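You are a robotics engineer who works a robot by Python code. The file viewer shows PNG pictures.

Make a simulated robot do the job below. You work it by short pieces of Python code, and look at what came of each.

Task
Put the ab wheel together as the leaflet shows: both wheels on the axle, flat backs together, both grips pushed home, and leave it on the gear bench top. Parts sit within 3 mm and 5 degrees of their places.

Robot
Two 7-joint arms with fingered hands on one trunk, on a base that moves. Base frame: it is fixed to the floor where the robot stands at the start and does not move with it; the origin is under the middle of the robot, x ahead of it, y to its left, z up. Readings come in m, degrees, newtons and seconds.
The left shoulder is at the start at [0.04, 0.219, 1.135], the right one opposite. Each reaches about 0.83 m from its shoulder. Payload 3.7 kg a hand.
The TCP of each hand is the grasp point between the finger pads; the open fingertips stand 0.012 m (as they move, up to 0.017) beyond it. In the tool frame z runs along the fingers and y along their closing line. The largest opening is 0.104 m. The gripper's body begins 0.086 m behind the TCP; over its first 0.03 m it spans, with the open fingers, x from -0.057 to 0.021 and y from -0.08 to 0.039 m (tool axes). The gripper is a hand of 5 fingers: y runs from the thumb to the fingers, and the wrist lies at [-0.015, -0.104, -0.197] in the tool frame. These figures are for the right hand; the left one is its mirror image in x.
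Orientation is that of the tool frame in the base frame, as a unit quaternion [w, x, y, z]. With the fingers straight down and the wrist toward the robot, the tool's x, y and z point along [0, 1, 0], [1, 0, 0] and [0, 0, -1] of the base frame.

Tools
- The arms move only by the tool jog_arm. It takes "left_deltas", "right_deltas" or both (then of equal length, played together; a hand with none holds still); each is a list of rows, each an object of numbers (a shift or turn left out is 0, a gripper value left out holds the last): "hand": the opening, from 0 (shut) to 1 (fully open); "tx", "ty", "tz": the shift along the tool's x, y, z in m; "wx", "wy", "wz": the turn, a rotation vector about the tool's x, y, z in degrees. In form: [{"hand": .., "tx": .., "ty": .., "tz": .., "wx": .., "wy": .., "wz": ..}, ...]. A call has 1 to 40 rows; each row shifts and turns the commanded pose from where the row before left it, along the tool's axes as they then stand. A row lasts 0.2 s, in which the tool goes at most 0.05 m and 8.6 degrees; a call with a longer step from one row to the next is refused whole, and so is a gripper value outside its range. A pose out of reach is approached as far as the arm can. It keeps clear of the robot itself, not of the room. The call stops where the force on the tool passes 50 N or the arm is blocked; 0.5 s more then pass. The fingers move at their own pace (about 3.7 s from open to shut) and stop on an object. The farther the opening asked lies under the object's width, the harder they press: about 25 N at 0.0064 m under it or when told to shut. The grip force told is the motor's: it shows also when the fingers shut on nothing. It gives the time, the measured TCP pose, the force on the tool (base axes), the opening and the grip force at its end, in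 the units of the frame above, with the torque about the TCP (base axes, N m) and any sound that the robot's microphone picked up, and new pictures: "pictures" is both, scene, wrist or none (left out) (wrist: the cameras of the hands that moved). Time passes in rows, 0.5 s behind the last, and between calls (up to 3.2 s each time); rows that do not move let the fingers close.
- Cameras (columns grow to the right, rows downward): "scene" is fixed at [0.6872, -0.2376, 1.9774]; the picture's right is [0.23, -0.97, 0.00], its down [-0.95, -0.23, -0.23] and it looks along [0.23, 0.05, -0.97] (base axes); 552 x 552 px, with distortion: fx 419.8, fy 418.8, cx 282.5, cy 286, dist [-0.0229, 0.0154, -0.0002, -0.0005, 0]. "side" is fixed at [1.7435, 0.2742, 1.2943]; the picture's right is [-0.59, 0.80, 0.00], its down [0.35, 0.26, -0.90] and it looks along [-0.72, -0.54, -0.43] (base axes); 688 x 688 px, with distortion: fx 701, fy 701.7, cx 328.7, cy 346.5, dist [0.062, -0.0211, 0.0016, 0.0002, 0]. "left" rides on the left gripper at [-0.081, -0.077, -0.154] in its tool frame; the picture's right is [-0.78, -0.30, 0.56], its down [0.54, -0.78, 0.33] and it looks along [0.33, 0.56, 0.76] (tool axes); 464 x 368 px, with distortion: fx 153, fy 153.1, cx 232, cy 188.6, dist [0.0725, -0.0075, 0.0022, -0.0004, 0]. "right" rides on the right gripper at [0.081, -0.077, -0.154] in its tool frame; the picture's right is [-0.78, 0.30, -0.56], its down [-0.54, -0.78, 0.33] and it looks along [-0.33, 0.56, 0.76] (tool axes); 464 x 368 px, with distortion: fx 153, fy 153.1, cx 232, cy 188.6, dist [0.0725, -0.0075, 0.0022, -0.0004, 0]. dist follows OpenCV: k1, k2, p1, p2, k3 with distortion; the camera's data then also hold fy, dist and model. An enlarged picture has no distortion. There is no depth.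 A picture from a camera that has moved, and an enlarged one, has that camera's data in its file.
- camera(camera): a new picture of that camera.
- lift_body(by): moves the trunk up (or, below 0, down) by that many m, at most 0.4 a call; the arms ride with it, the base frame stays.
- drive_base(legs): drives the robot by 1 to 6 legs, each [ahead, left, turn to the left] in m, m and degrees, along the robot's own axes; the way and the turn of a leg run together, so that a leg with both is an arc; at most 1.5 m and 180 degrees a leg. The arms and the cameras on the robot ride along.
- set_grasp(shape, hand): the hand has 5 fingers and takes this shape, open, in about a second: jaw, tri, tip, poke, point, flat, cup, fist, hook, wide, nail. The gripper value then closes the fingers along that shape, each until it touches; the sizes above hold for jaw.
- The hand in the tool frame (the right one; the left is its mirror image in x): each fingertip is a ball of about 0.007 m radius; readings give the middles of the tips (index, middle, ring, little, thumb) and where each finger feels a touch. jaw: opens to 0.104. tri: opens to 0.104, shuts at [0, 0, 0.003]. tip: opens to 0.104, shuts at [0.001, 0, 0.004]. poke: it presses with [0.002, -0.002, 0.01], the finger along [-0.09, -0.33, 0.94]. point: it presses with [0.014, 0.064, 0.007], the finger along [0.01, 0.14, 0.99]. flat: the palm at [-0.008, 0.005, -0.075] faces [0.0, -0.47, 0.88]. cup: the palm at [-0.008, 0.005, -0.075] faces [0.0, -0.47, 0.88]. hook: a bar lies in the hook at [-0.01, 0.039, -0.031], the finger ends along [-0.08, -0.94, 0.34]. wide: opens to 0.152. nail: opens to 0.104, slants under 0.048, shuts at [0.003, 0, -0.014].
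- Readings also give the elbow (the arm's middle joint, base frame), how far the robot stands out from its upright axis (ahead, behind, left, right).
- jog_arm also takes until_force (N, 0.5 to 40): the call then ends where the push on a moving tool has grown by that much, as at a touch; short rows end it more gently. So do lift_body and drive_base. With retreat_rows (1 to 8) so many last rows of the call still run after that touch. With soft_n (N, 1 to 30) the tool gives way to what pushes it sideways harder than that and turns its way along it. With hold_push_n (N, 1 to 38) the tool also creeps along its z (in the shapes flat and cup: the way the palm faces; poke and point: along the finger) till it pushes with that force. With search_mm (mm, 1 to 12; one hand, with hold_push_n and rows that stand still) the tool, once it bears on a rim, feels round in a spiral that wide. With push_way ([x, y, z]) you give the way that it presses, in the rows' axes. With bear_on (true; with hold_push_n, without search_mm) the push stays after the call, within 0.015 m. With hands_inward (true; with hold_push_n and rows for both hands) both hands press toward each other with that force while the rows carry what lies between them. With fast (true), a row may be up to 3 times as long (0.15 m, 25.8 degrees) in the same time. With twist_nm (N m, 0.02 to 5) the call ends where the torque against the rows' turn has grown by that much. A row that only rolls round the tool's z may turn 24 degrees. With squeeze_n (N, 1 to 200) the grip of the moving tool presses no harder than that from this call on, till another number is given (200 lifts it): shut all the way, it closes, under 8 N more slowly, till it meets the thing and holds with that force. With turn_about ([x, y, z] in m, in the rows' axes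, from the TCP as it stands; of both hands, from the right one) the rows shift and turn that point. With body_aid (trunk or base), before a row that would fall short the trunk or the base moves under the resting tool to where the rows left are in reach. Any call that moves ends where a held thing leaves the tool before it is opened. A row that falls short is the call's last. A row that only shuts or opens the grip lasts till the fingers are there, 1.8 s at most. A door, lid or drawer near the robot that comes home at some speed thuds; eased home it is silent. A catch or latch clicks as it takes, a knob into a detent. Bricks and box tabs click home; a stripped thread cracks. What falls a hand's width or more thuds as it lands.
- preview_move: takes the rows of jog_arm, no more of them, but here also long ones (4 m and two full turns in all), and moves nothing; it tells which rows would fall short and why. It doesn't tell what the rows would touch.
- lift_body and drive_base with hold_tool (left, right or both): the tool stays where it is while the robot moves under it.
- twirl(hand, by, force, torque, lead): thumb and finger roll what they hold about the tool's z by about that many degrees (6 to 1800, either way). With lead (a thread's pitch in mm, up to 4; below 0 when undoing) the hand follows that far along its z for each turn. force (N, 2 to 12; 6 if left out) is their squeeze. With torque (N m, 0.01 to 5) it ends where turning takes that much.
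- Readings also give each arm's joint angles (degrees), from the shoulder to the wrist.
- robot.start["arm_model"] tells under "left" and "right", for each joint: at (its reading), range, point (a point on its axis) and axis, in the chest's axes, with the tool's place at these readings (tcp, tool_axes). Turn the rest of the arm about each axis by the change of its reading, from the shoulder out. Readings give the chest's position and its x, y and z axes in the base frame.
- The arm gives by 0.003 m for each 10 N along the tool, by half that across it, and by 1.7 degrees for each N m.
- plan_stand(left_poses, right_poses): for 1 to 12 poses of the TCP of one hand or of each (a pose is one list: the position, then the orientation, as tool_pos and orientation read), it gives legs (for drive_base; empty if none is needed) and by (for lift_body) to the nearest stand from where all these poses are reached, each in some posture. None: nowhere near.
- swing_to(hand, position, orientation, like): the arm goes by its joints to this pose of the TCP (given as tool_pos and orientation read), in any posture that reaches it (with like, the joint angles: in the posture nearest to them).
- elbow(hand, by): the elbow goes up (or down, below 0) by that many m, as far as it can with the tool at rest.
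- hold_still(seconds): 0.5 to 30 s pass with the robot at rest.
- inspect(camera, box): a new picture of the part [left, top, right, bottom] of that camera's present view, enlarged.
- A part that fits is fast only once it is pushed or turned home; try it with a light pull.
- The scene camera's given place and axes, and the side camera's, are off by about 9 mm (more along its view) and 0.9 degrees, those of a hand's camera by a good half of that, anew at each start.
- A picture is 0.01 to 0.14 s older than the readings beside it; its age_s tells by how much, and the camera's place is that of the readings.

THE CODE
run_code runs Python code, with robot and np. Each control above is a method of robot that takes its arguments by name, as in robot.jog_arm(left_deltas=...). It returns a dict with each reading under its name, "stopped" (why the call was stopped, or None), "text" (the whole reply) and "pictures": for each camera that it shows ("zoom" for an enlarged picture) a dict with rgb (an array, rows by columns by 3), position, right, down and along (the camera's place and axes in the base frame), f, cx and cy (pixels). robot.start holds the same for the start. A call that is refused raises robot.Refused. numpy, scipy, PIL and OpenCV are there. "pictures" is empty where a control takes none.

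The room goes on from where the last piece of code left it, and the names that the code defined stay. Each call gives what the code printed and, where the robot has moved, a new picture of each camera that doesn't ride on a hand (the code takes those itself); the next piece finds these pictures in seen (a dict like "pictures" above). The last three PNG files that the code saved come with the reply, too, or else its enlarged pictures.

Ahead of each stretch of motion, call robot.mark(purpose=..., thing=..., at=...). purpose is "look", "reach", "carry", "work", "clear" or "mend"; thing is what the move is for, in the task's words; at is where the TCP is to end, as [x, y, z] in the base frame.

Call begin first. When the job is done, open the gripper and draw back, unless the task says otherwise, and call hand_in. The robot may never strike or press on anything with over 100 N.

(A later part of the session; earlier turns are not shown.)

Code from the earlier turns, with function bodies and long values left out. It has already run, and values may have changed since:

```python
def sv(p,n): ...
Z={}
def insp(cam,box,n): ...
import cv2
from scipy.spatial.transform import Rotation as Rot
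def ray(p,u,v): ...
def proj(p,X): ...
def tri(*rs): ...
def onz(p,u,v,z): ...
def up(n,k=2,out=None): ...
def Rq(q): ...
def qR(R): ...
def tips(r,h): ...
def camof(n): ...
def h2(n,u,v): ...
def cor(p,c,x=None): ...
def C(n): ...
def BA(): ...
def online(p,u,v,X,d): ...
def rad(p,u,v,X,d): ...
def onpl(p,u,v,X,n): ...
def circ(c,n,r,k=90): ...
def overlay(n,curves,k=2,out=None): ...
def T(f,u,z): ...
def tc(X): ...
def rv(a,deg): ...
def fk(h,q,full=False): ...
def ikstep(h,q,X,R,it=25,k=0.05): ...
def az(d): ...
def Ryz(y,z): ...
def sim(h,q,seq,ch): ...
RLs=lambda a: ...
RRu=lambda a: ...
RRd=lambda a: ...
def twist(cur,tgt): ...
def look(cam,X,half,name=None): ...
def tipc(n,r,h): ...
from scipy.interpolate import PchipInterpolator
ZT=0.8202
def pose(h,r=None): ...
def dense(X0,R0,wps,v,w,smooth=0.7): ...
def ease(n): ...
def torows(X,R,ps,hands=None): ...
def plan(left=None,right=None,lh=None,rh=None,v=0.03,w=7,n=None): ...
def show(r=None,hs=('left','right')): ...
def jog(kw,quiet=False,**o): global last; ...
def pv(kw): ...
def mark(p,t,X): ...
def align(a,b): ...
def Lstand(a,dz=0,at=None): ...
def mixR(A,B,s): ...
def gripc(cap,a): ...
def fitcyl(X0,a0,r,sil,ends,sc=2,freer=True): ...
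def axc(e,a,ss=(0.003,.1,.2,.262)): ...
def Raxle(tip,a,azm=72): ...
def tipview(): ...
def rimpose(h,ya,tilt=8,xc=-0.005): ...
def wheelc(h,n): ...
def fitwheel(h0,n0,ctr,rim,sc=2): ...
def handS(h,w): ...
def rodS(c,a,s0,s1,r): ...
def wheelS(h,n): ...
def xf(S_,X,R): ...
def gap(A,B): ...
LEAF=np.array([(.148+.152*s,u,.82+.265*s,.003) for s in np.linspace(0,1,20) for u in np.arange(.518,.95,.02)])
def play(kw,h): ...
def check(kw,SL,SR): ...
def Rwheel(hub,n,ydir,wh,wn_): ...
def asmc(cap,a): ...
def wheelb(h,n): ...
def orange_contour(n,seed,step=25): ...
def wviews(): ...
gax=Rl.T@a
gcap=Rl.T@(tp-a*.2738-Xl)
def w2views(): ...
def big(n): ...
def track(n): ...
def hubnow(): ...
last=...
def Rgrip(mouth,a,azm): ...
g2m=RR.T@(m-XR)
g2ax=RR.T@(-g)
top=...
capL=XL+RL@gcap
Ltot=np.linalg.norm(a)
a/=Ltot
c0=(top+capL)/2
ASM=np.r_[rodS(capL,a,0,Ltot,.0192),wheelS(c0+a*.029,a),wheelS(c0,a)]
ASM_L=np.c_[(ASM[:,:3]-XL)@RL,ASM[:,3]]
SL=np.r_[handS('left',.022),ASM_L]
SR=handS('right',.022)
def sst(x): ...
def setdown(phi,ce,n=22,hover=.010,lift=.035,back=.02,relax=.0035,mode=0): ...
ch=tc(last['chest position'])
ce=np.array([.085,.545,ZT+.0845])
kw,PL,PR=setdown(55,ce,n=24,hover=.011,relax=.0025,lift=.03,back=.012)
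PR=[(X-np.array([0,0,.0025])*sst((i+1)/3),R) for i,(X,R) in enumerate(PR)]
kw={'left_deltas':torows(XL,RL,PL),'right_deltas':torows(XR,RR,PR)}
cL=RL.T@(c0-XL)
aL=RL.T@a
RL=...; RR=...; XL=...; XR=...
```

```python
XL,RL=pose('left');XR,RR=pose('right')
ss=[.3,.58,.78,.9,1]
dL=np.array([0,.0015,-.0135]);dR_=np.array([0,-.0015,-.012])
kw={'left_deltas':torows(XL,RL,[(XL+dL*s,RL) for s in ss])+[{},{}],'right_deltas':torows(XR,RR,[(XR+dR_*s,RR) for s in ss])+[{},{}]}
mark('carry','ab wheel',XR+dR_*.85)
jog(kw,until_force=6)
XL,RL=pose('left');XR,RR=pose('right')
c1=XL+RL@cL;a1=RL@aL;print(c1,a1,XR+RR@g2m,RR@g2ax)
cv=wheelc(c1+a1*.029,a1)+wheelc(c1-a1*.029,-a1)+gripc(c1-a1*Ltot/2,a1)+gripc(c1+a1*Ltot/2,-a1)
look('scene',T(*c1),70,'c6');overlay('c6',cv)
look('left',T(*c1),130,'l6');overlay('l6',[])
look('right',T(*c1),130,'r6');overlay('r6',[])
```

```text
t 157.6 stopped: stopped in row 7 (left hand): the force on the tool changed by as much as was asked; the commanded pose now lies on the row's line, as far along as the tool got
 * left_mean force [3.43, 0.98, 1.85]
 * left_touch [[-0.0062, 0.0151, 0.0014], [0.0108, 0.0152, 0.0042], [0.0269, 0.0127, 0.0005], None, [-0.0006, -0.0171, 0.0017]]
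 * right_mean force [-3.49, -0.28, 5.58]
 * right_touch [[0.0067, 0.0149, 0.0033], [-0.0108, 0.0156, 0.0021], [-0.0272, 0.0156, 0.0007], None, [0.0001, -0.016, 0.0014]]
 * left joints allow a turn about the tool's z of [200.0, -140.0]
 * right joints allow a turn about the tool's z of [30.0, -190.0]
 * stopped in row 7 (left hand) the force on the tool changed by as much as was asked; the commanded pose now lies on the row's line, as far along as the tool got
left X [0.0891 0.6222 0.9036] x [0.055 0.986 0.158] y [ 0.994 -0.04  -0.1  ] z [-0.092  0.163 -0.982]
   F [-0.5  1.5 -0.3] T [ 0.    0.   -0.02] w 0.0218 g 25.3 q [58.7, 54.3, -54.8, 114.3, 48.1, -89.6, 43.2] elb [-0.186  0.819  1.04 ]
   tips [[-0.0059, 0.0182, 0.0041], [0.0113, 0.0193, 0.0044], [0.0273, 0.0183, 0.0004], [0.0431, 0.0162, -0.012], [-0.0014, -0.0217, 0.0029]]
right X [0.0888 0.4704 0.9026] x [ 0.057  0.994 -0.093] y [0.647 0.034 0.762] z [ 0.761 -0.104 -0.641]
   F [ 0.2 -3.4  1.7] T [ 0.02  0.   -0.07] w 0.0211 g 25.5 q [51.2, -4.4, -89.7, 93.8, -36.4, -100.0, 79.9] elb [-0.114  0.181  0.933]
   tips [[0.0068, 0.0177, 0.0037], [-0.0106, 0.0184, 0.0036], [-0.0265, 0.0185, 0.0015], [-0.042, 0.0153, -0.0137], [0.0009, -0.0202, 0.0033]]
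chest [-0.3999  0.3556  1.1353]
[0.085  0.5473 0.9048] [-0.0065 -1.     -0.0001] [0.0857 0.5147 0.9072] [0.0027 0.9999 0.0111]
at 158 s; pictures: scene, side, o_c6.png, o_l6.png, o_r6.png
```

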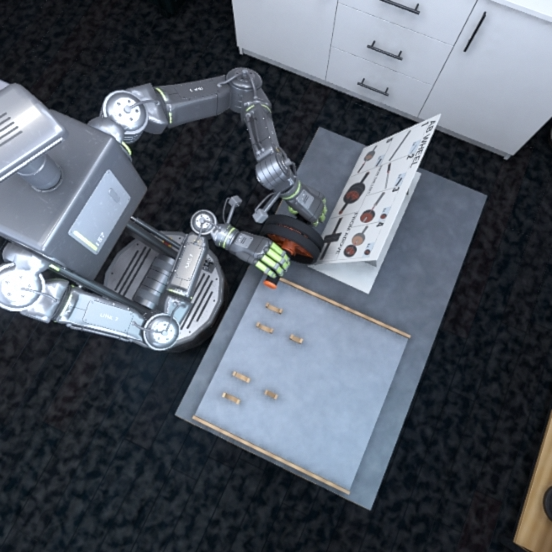

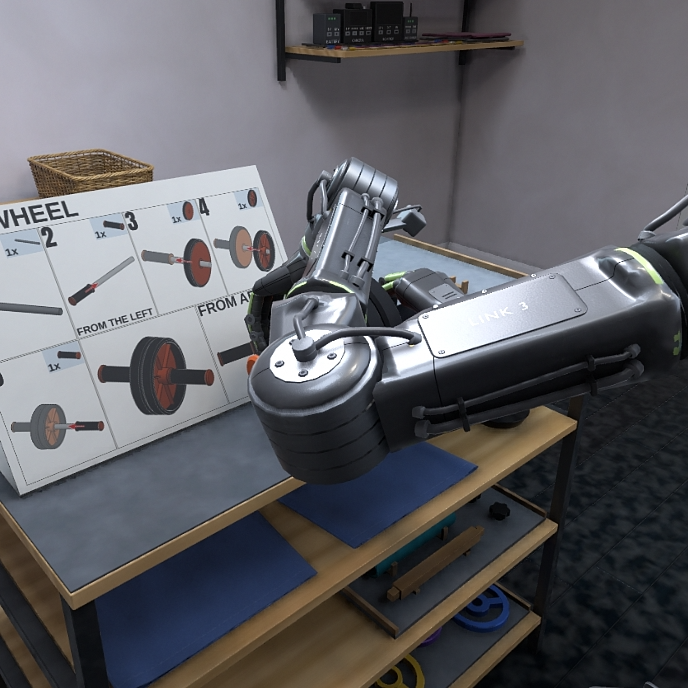

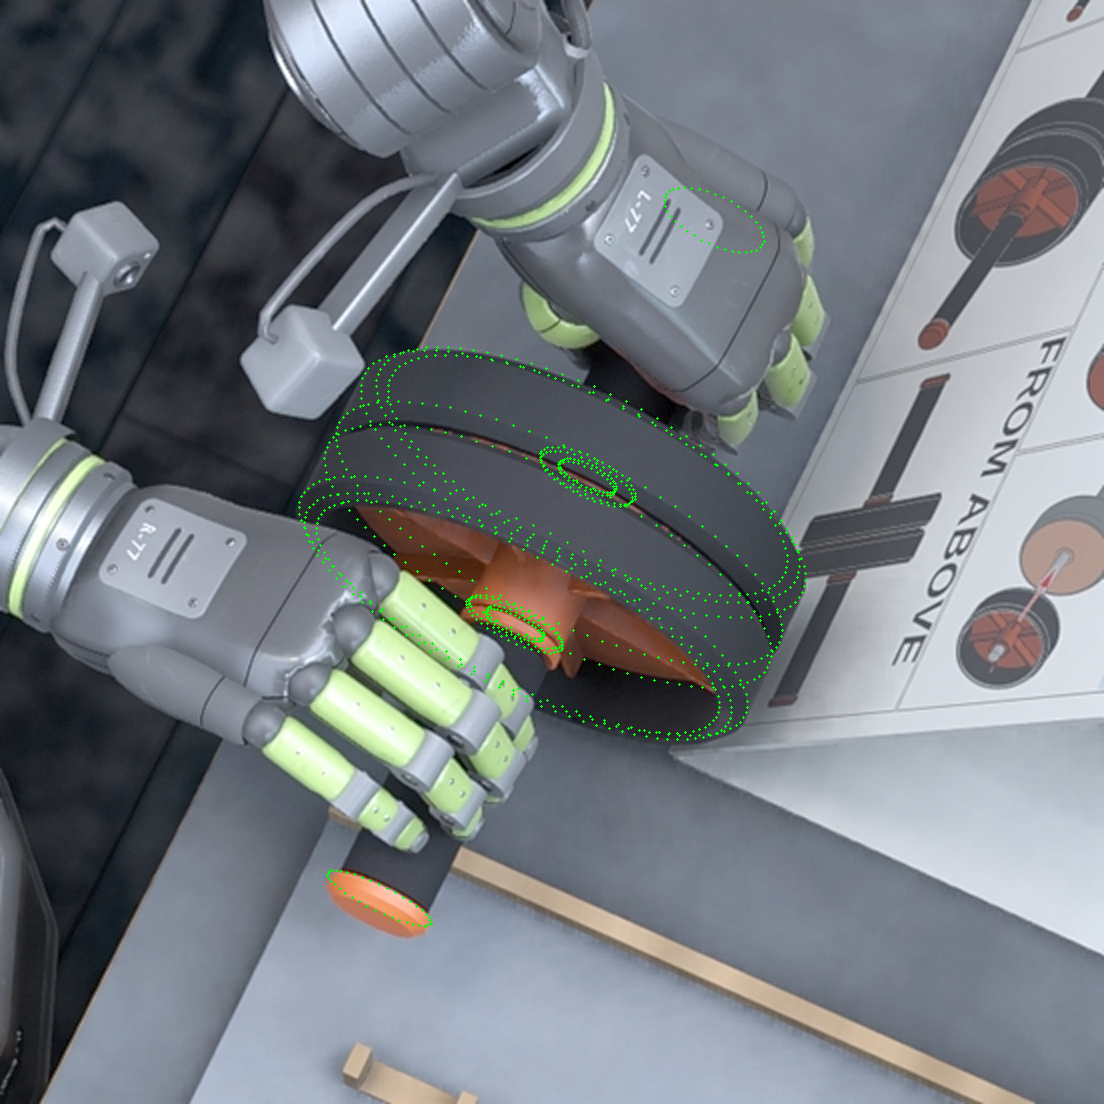

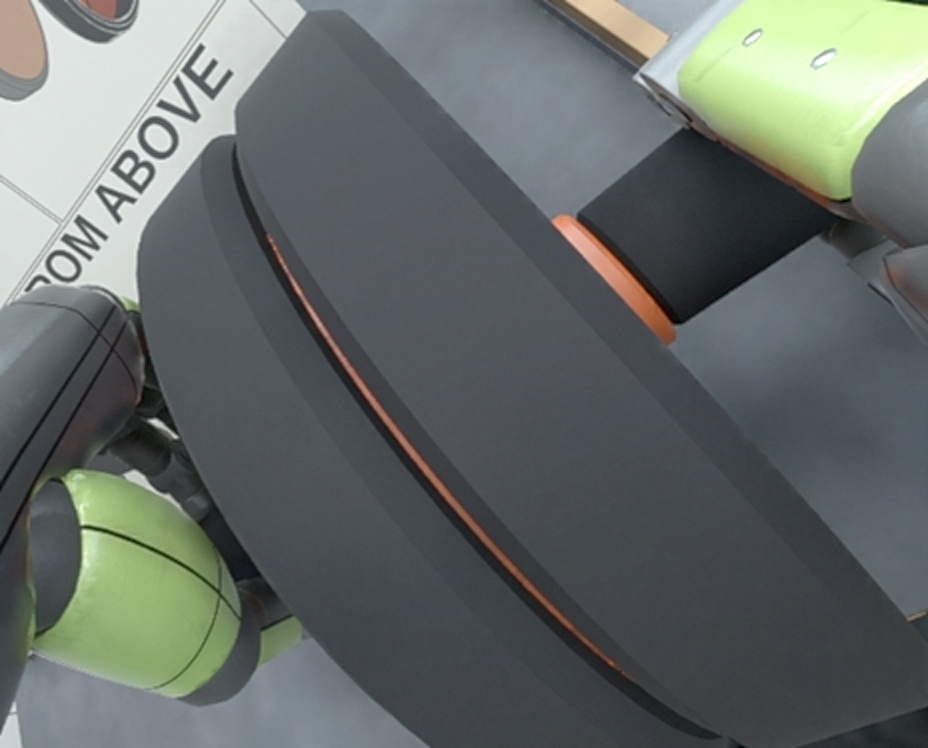

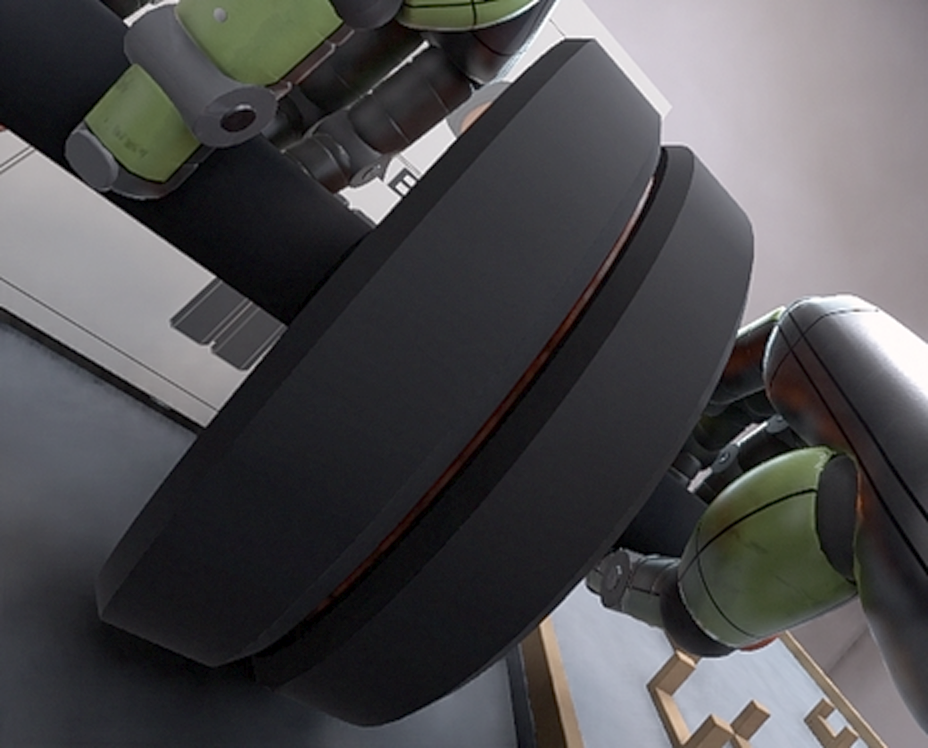

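```python
mark('clear','ab wheel',XR)
jog({'left_deltas':[{'hand':.6}],'right_deltas':[{'hand':.6}]})
look('scene',T(*c1),70,'c7');overlay('c7',cv)
look('left',T(*c1),130,'l7');overlay('l7',[])
look('right',T(*c1),130,'r7');overlay('r7',[])
```

```text
t 159.8 stopped: None
 * left_mean force [0.6, 0.13, 0.05]
 * right_mean force [-0.46, -0.23, 0.34]
 * left joints allow a turn about the tool's z of [200.0, -140.0]
 * right joints allow a turn about the tool's z of [30.0, -190.0]
left X [0.0892 0.622  0.9036] x [0.053 0.986 0.158] y [ 0.994 -0.038 -0.1  ] z [-0.092  0.163 -0.982]
   F [ 0.1 -0.2  0.1] T [-0.01  0.02  0.  ] w 0.0623 g 0.1 q [58.6, 54.2, -54.8, 114.3, 48.1, -89.7, 43.3] elb [-0.184  0.821  1.041]
   tips [[-0.0065, 0.0386, 0.0044], [0.011, 0.0387, 0.0045], [0.0274, 0.0376, -0.0001], [0.0432, 0.0409, -0.0123], [0.0, -0.0388, 0.0033]]
right X [0.0891 0.4704 0.9024] x [ 0.052  0.994 -0.095] y [0.648 0.039 0.761] z [ 0.76  -0.101 -0.642]
   F [-0.9  0.  -0.2] T [-0.01  0.01 -0.01] w 0.0619 g 0.1 q [51.2, -4.3, -89.8, 93.9, -36.4, -99.8, 79.8] elb [-0.114  0.177  0.939]
   tips [[0.0063, 0.0385, 0.0041], [-0.0106, 0.0388, 0.004], [-0.0269, 0.0389, 0.0009], [-0.0431, 0.0415, -0.0124], [-0.0001, -0.0392, 0.0036]]
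chest [-0.3999  0.3556  1.1354]
at 160 s; pictures: scene, side, o_c7.png, o_l7.png, o_r7.png
```

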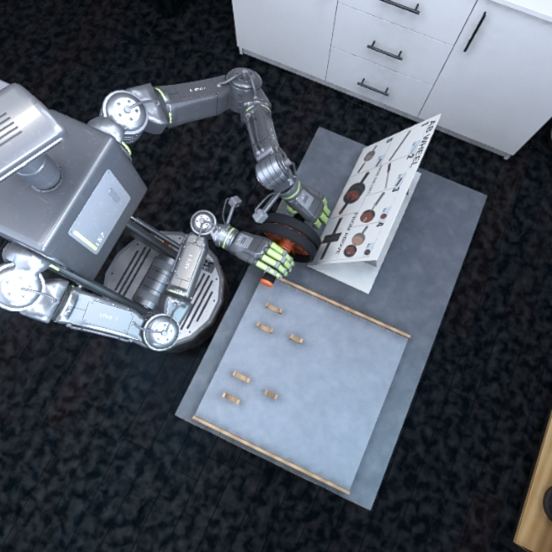

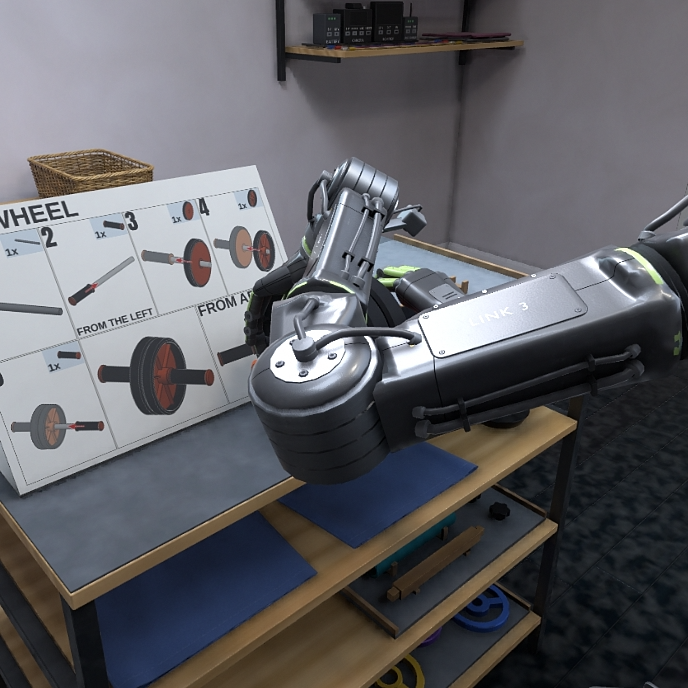

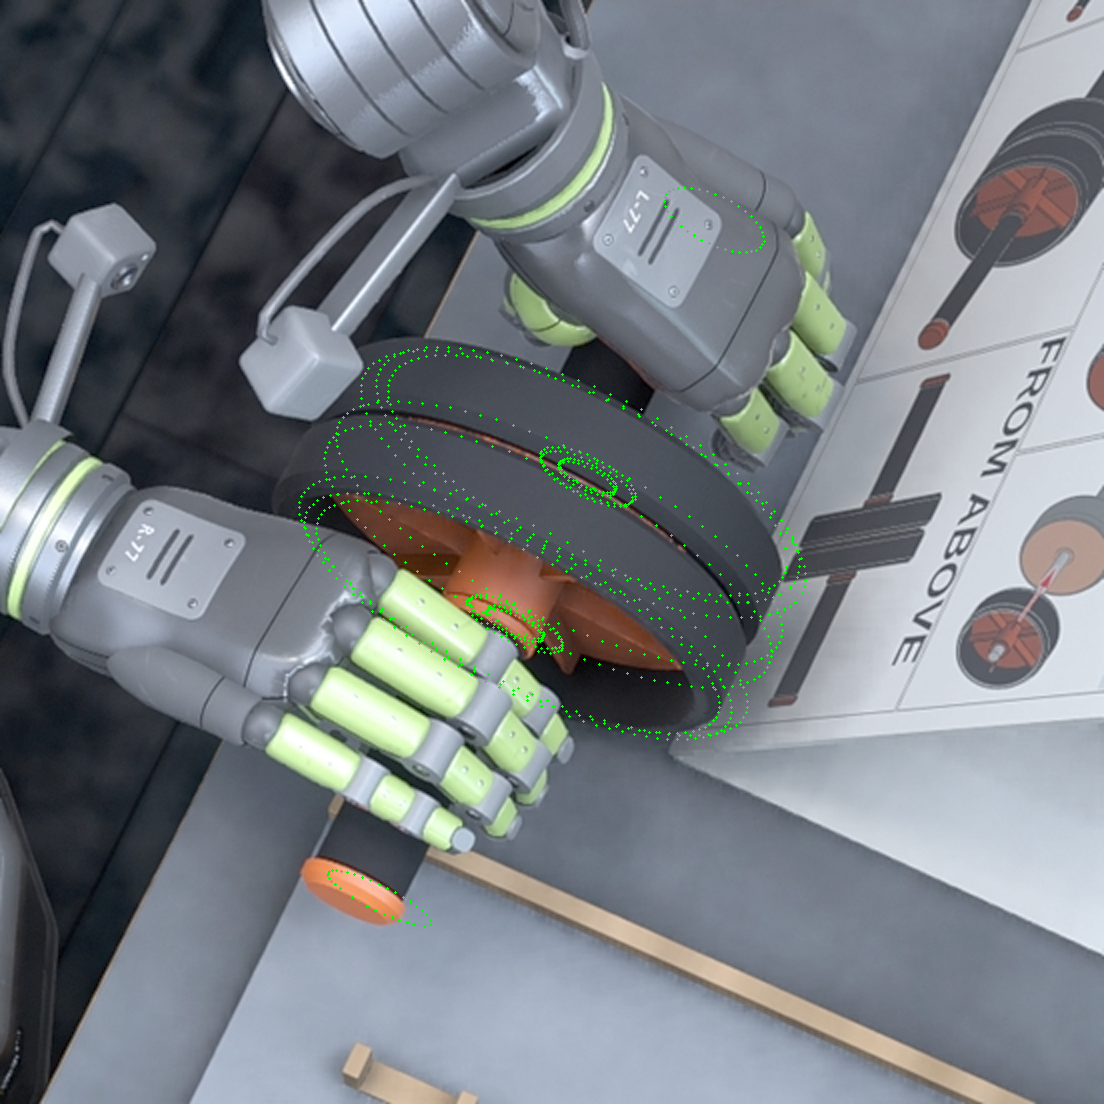

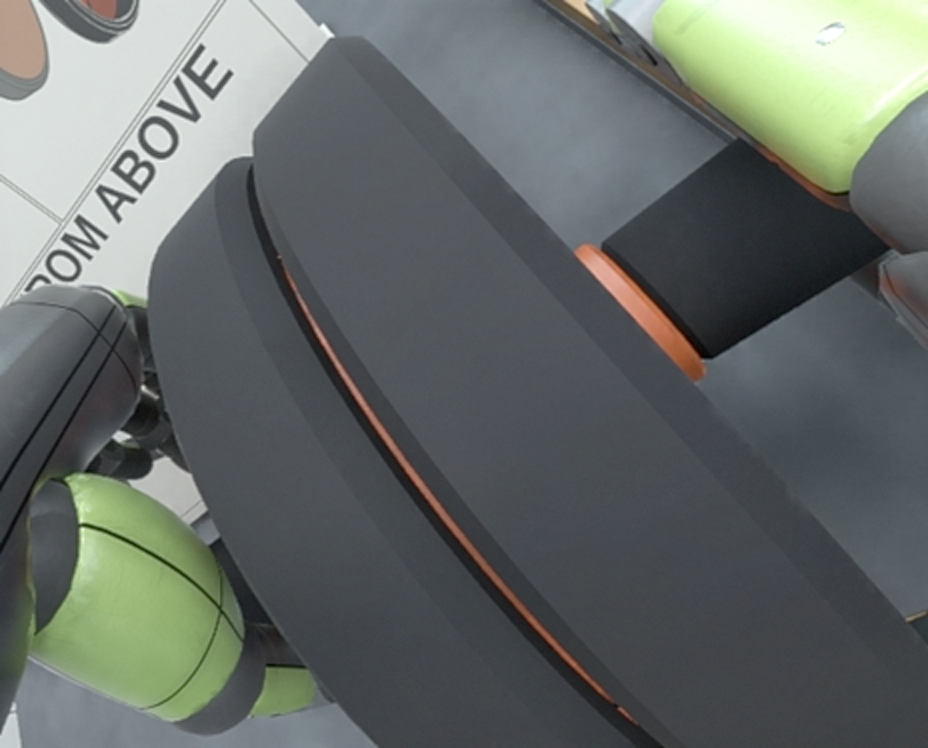

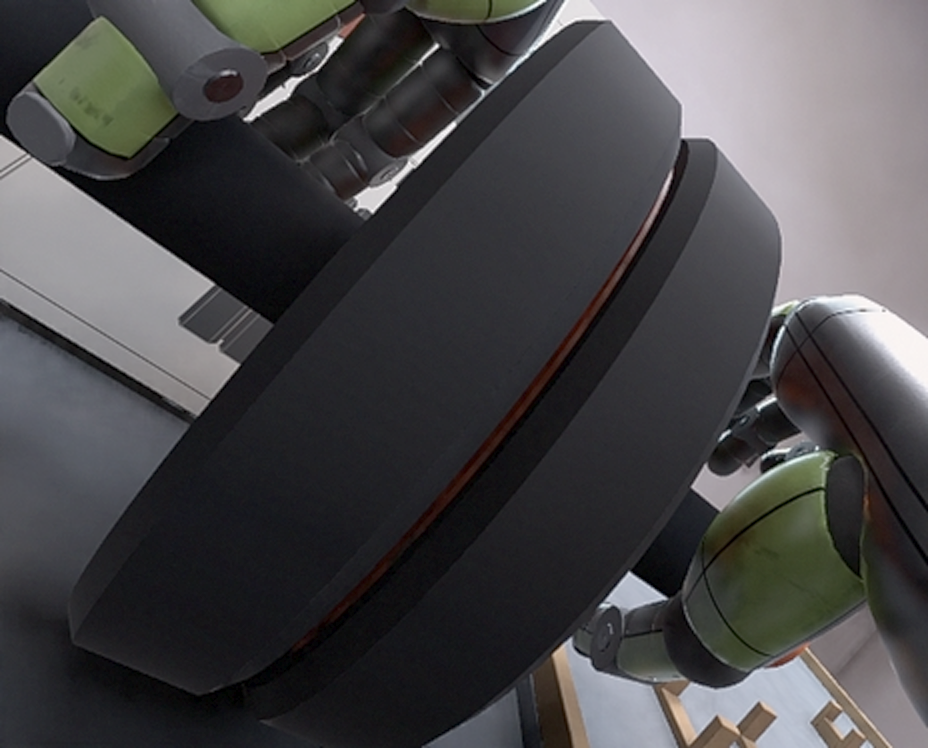

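```python
def snap(n):
    look('scene',T(*c1),70,n);return cv2.cvtColor(np.asarray(Z[n]['rgb']).astype('uint8'),cv2.COLOR_RGB2GRAY)
def shift(A,B,box=(140,415,215,470)):
    x0,y0,x1,y1=box;t=A[y0:y1,x0:x1];s=B[y0-25:y1+25,x0-25:x1+25]
    t=cv2.resize(t,None,fx=4,fy=4,interpolation=cv2.INTER_CUBIC);s=cv2.resize(s,None,fx=4,fy=4,interpolation=cv2.INTER_CUBIC)
    r=cv2.matchTemplate(s,t,cv2.TM_CCOEFF_NORMED);_,v,_,p=cv2.minMaxLoc(r);return np.array(p)/4-25,round(v,3)
g=lambda n: cv2.cvtColor(np.asarray(Z[n]['rgb']).astype('uint8'),cv2.COLOR_RGB2GRAY)
A7=g('c7');print('6->7',shift(A7,g('c6')))
print('now',shift(A7,snap('c8')))
last=robot.hold_still(seconds=1.0)
print('later',shift(A7,snap('c9')));show()
overlay('c9',cv)
XL,RL=pose('left')
look('right',T(*(XL+RL@np.array([0,-.03,0]))),40,'r9');overlay('r9',[])
```

```text
6->7 (array([12.75,  6.75]), 0.878)
now (array([0., 0.]), 1.0)
later (array([0., 0.]), 1.0)
t 160.8 stopped: None
 * left_mean force [0.15, 0.18, 0.26]
 * right_mean force [0.17, 0.11, 0.37]
left X [0.0892 0.622  0.9036] x [0.053 0.986 0.158] y [ 0.994 -0.038 -0.1  ] z [-0.092  0.163 -0.982]
   F [ 0.3 -0.6 -0.8] T [ 0.01 -0.01  0.01] w 0.0623 g 0.1 q [58.6, 54.2, -54.8, 114.3, 48.1, -89.7, 43.3] elb [-0.184  0.821  1.041]
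   tips [[-0.0065, 0.0386, 0.0044], [0.011, 0.0387, 0.0045], [0.0274, 0.0376, -0.0001], [0.0432, 0.0409, -0.0123], [0.0, -0.0388, 0.0033]]
right X [0.0891 0.4705 0.9025] x [ 0.052  0.994 -0.095] y [0.648 0.039 0.761] z [ 0.76  -0.101 -0.642]
   F [-0.6  0.4 -0.3] T [-0.04  0.    0.03] w 0.0619 g 0.1 q [51.2, -4.3, -89.8, 93.9, -36.4, -99.8, 79.8] elb [-0.114  0.177  0.939]
   tips [[0.0063, 0.0385, 0.0041], [-0.0106, 0.0388, 0.004], [-0.0269, 0.0389, 0.0009], [-0.0431, 0.0415, -0.0124], [-0.0001, -0.0392, 0.0036]]
chest [-0.3999  0.3556  1.1354]
at 161 s; pictures: scene, side, o_c9.png, o_r9.png
```

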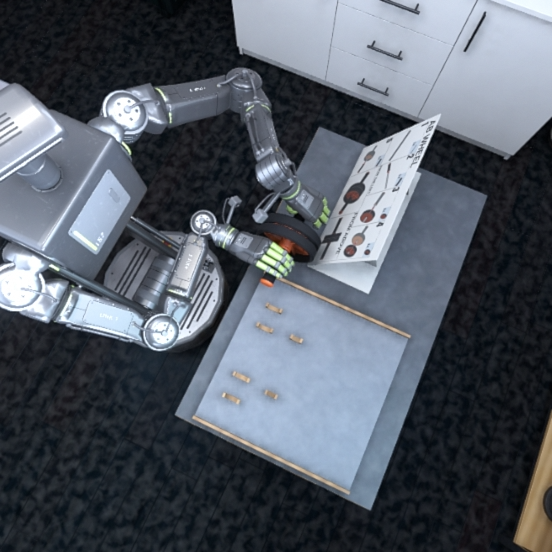

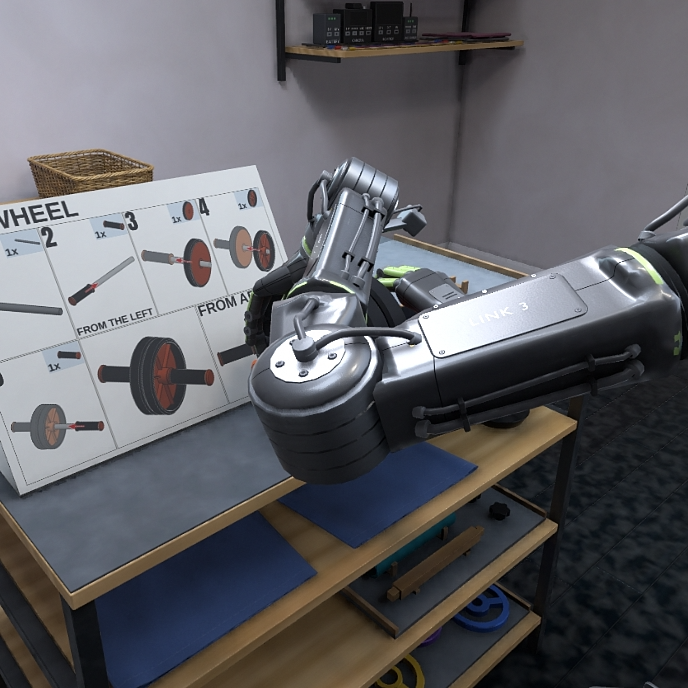

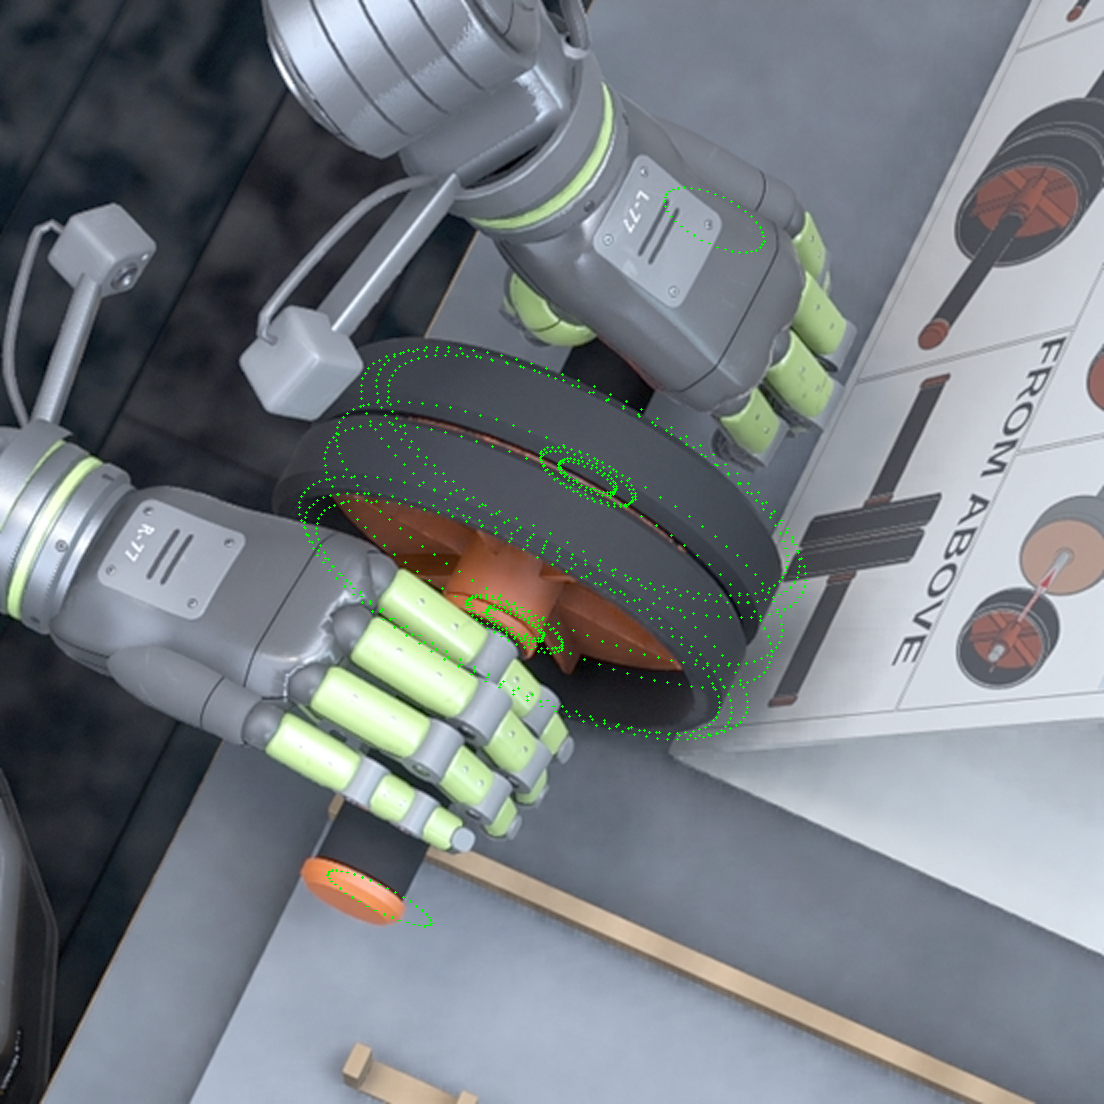

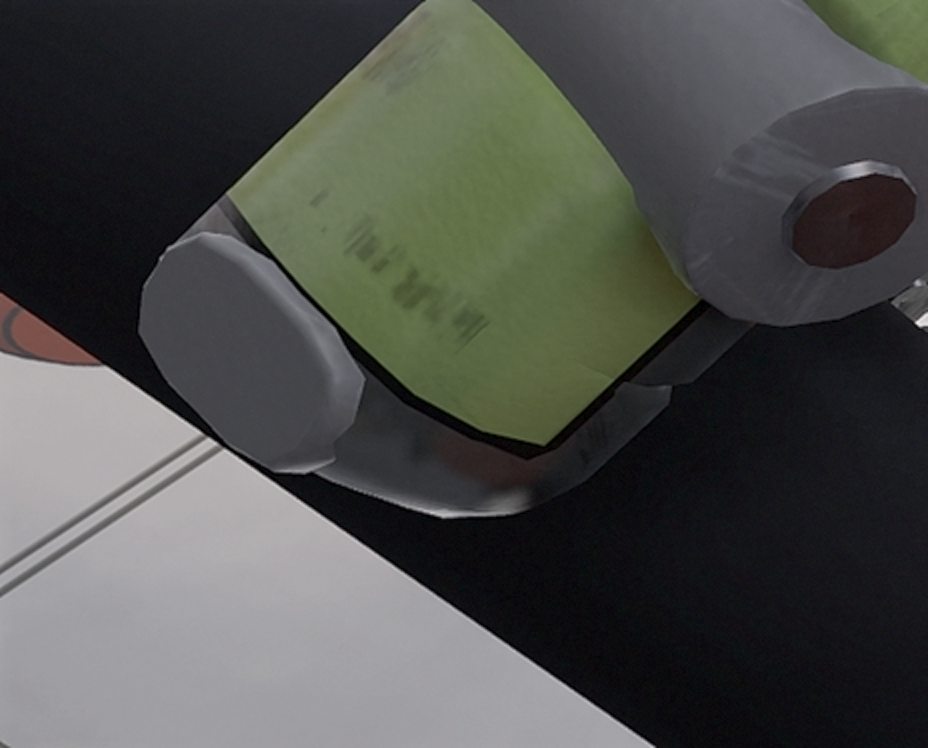

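```python
XL,RL=pose('left');XR,RR=pose('right')
cF=np.array([.0765,.5465,ZT+.0845]);aF=np.array([-.004,-1,0.])
ASMF=np.r_[rodS(cF-aF*Ltot/2,aF,0,Ltot,.0168),rodS(cF-aF*(Ltot/2+.008),aF,0,.03,.0192),rodS(cF+aF*(Ltot/2+.008),-aF,0,.03,.0192),wheelS(cF+aF*.029,aF),wheelS(cF,aF)]
WL=[(XL+[-.006,.010,.04],RL),(XL+[-.025,.04,.09],RL),(XL+[-.10,.10,.15],RL)]
WR=[(XR+[-.030,-.012,.028],RR),(XR+[-.055,-.05,.07],RR),(XR+[-.09,-.16,.13],RR)]
kw=plan(left=WL,right=WR,lh=.72,rh=.72,v=.025)
pv(kw)
for h in ('left','right'):
    for w in (.062,.075):
        S_=handS(h,w);print(h,w,[int(1000*gap(xf(S_,X,R),ASMF)) for X,R in [pose(h)]+play(kw,h)],'leaf',[int(1000*gap(xf(S_,X,R),LEAF)) for X,R in play(kw,h)])
```

```text
13 rows: every row is in reach
left 0.062 [1, 1, 5, 18, 34, 45, 57, 68, 78, 89, 103, 115, 122, 125] leaf [43, 50, 61, 74, 88, 104, 119, 135, 153, 172, 189, 199, 202]
left 0.075 [7, 7, 11, 23, 38, 48, 59, 69, 78, 88, 101, 112, 120, 122] leaf [38, 44, 54, 68, 83, 98, 113, 129, 147, 166, 183, 193, 196]
right 0.062 [9, 8, 6, 11, 22, 35, 47, 60, 76, 94, 113, 129, 139, 142] leaf [83, 95, 114, 134, 156, 176, 196, 216, 236, 257, 274, 285, 288]
right 0.075 [15, 14, 13, 17, 26, 37, 48, 61, 76, 94, 113, 129, 139, 142] leaf [82, 94, 112, 133, 154, 175, 195, 215, 235, 256, 273, 284, 287]
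at 161 s; pictures: scene, side
```

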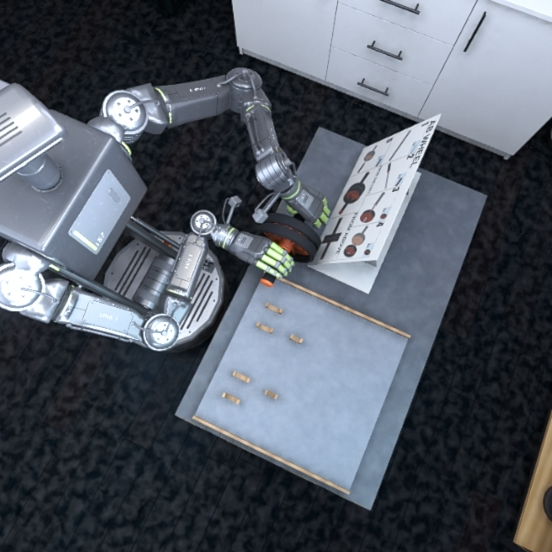

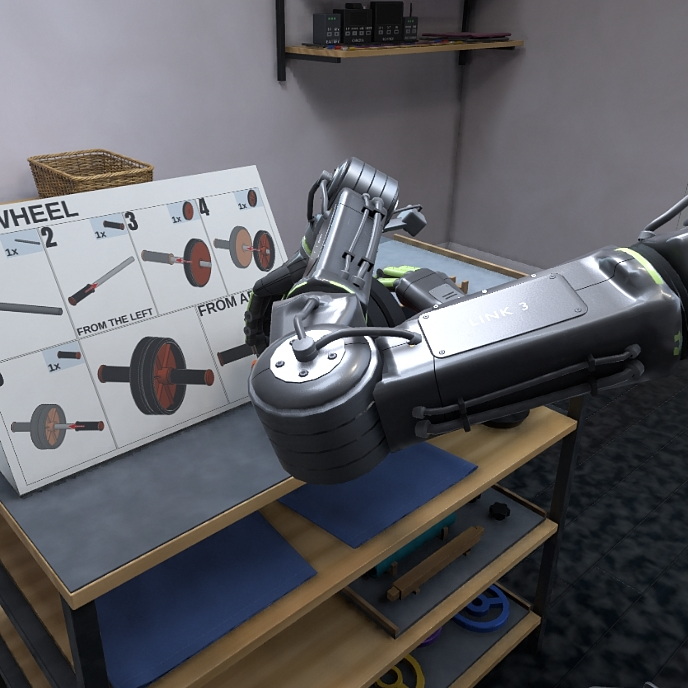

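```python
mark('clear','ab wheel',WR[-1][0])
jog({'left_deltas':[{'hand':.8}],'right_deltas':[{'hand':.8}]},quiet=True)
s_,v_=shift(A7,snap('c10'));print(s_,v_)
if np.linalg.norm(s_)<1.0:
    kw=plan(left=WL,right=WR,v=.025)
    jog(kw)
    print(shift(A7,snap('c11')))
    overlay('c11',[])
    look('side',T(*cF),150,'s11');overlay('s11',[])
else:
    overlay('c10',cv)
```

```text
[ 0.   -0.25] 0.969
t 164.8 stopped: None
 * left joints allow a turn about the tool's z of [160.0, -30.0]
 * right joints allow a turn about the tool's z of [40.0, 0.0]
left X [-0.0119  0.7236  1.0517] x [0.053 0.986 0.158] y [ 0.994 -0.038 -0.1  ] z [-0.092  0.163 -0.982]
   F [ 0.6  0.  -0.8] T [-0.01 -0.01 -0.03] w 0.084 g 0.1 q [67.4, 79.4, -37.7, 124.1, 77.1, -97.3, 32.3] elb [-0.292  0.883  1.121]
   tips [[-0.0057, 0.0482, 0.0042], [0.0108, 0.0482, 0.0041], [0.0274, 0.0491, 0.0004], [0.0427, 0.0461, -0.0142], [-0.0005, -0.049, 0.0022]]
right X [-0.0024  0.3115  1.0331] x [ 0.052  0.994 -0.095] y [0.648 0.039 0.761] z [ 0.76  -0.101 -0.642]
   F [1.  0.1 0. ] T [-0.01 -0.02  0.03] w 0.0821 g 0.1 q [33.6, 8.5, -65.8, 143.3, -48.2, -105.4, 36.7] elb [-0.179  0.103  0.876]
   tips [[0.0057, 0.0484, 0.0038], [-0.011, 0.0484, 0.0037], [-0.0278, 0.0494, -0.0006], [-0.0428, 0.0492, -0.0155], [0.0003, -0.0502, 0.0025]]
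chest [-0.3991  0.3554  1.1342]
(array([0., 0.]), 0.947)
at 165 s; pictures: scene, side, o_c11.png, o_s11.png
```

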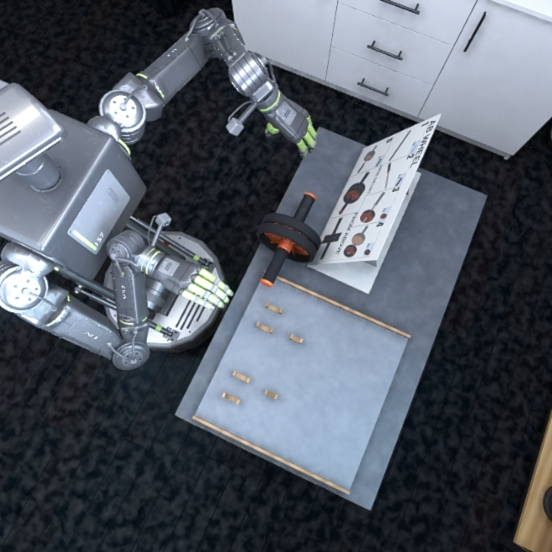

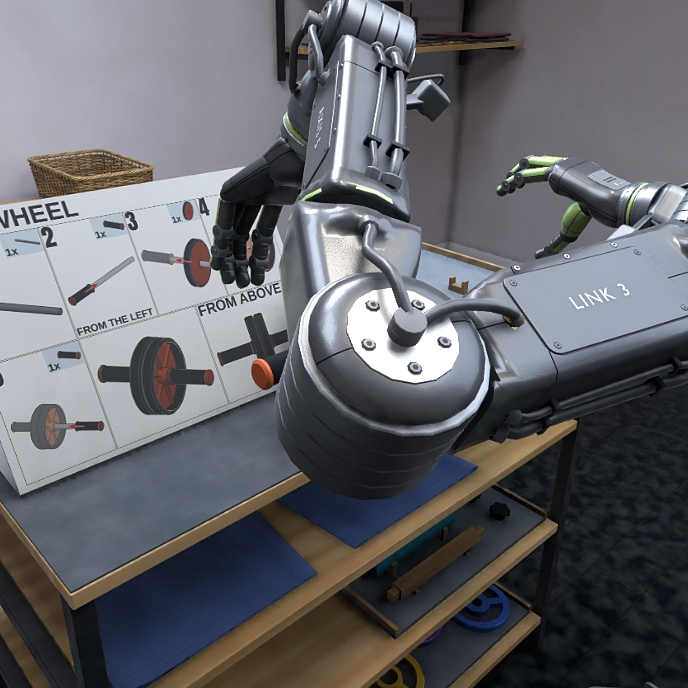

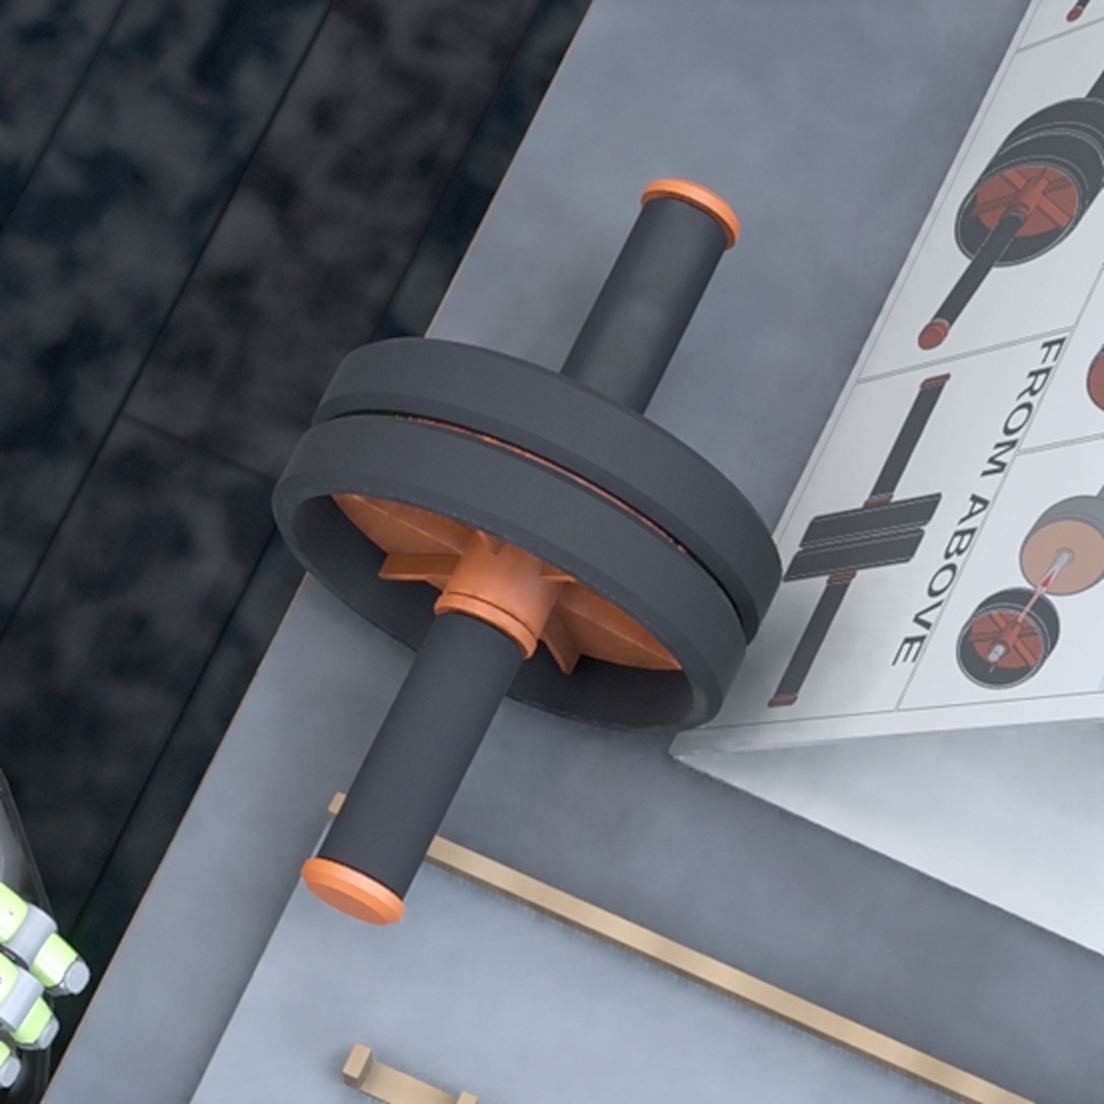

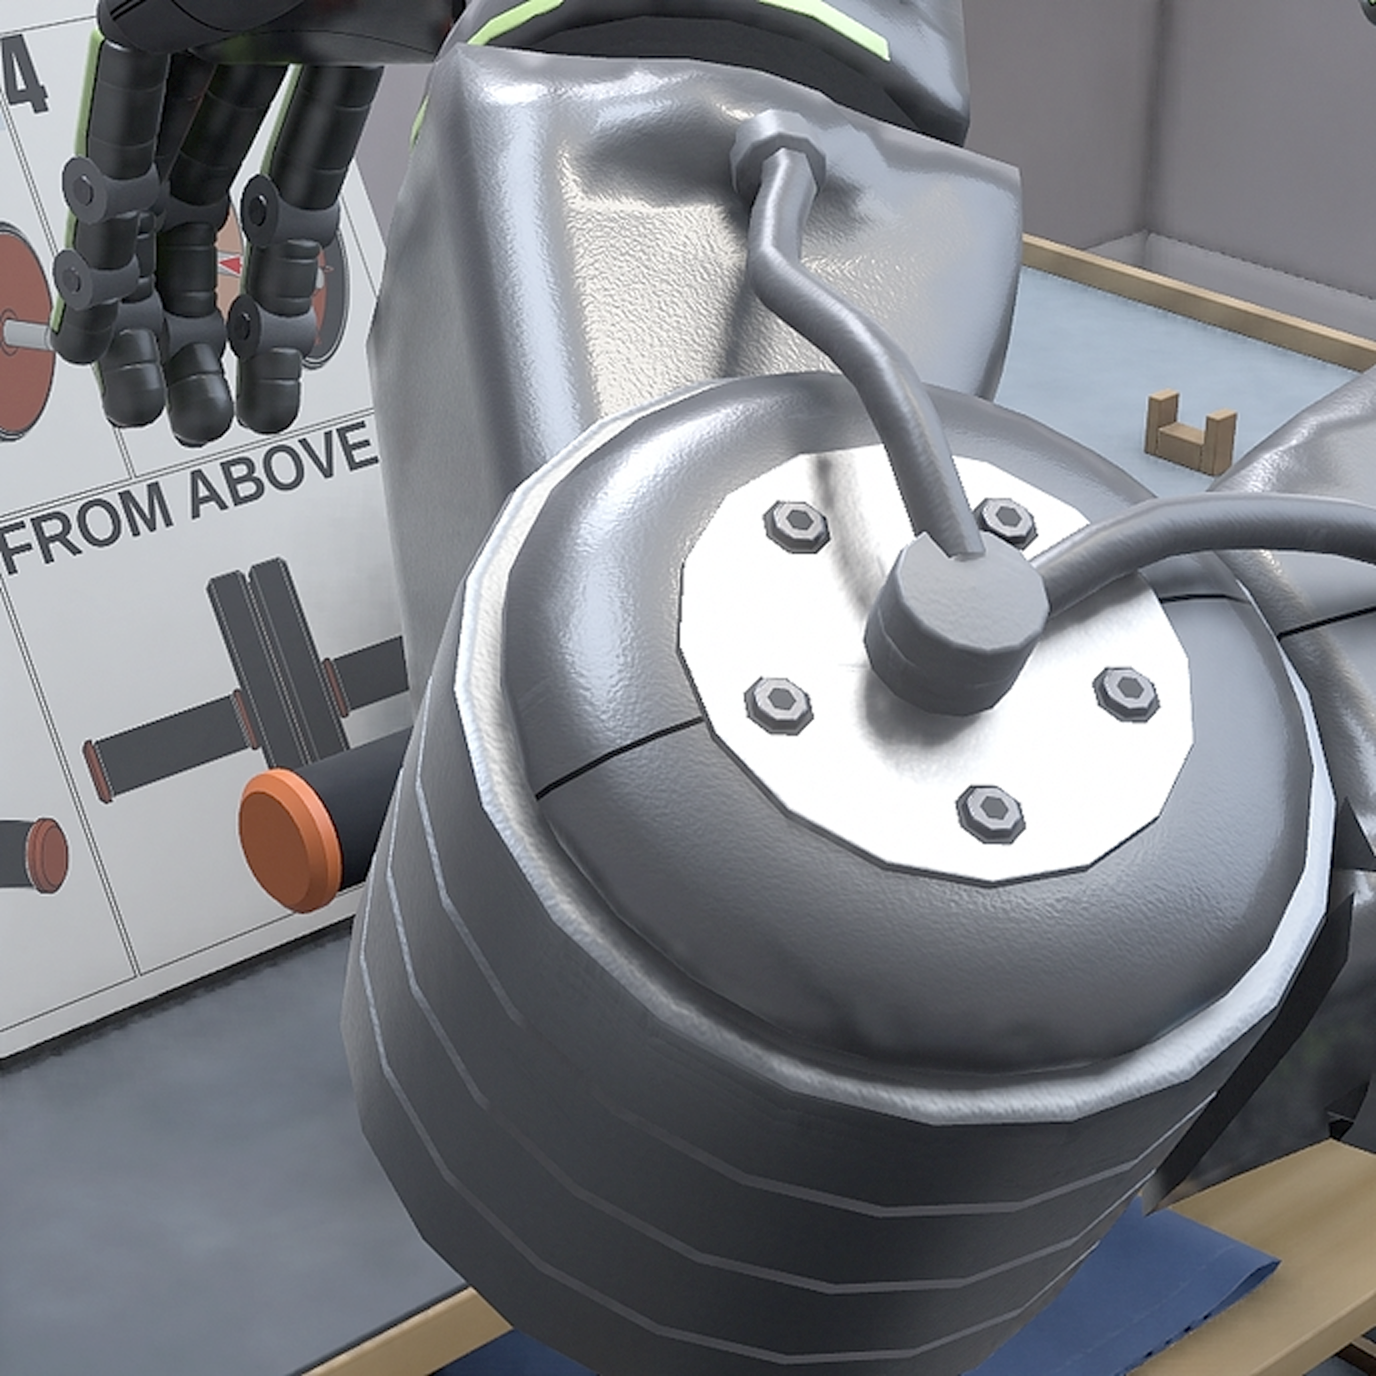

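```python
look('left',T(*cF),110,'l12');overlay('l12',[])
look('right',T(*cF),110,'r12');overlay('r12',[])
X_,a_=fitcyl(cF-aF*Ltot/2,aF,.0165,[('c11',642,210),('c11',726,250),('c11',561,370),('c11',645,412),('c11',436,617),('c11',522,663),('c11',319,853),('c11',405,897)],[('s11',282,843,0),('c11',690,214,.006),('c11',353,890,Ltot-.006)])
print('centre',X_+a_*Ltot/2)
look('scene',T(*cF),46,'c12');overlay('c12',[])
print(shift(A7,snap('c13')))
```

```text
fit [0.0777 0.6868 0.9062] [-0.0121 -0.9994 -0.0336] r 0.0165 res [-0.5  0.4 -0.2  0.1  0.2  0.4 -0.2 -0.1 -0.3  0.8 -1.3  1.2  0.2 -0.1 -0.   0.4  0.1]
centre [0.076  0.5459 0.9014]
(array([0., 0.]), 0.947)
at 165 s; pictures: o_l12.png, o_r12.png, o_c12.png
```

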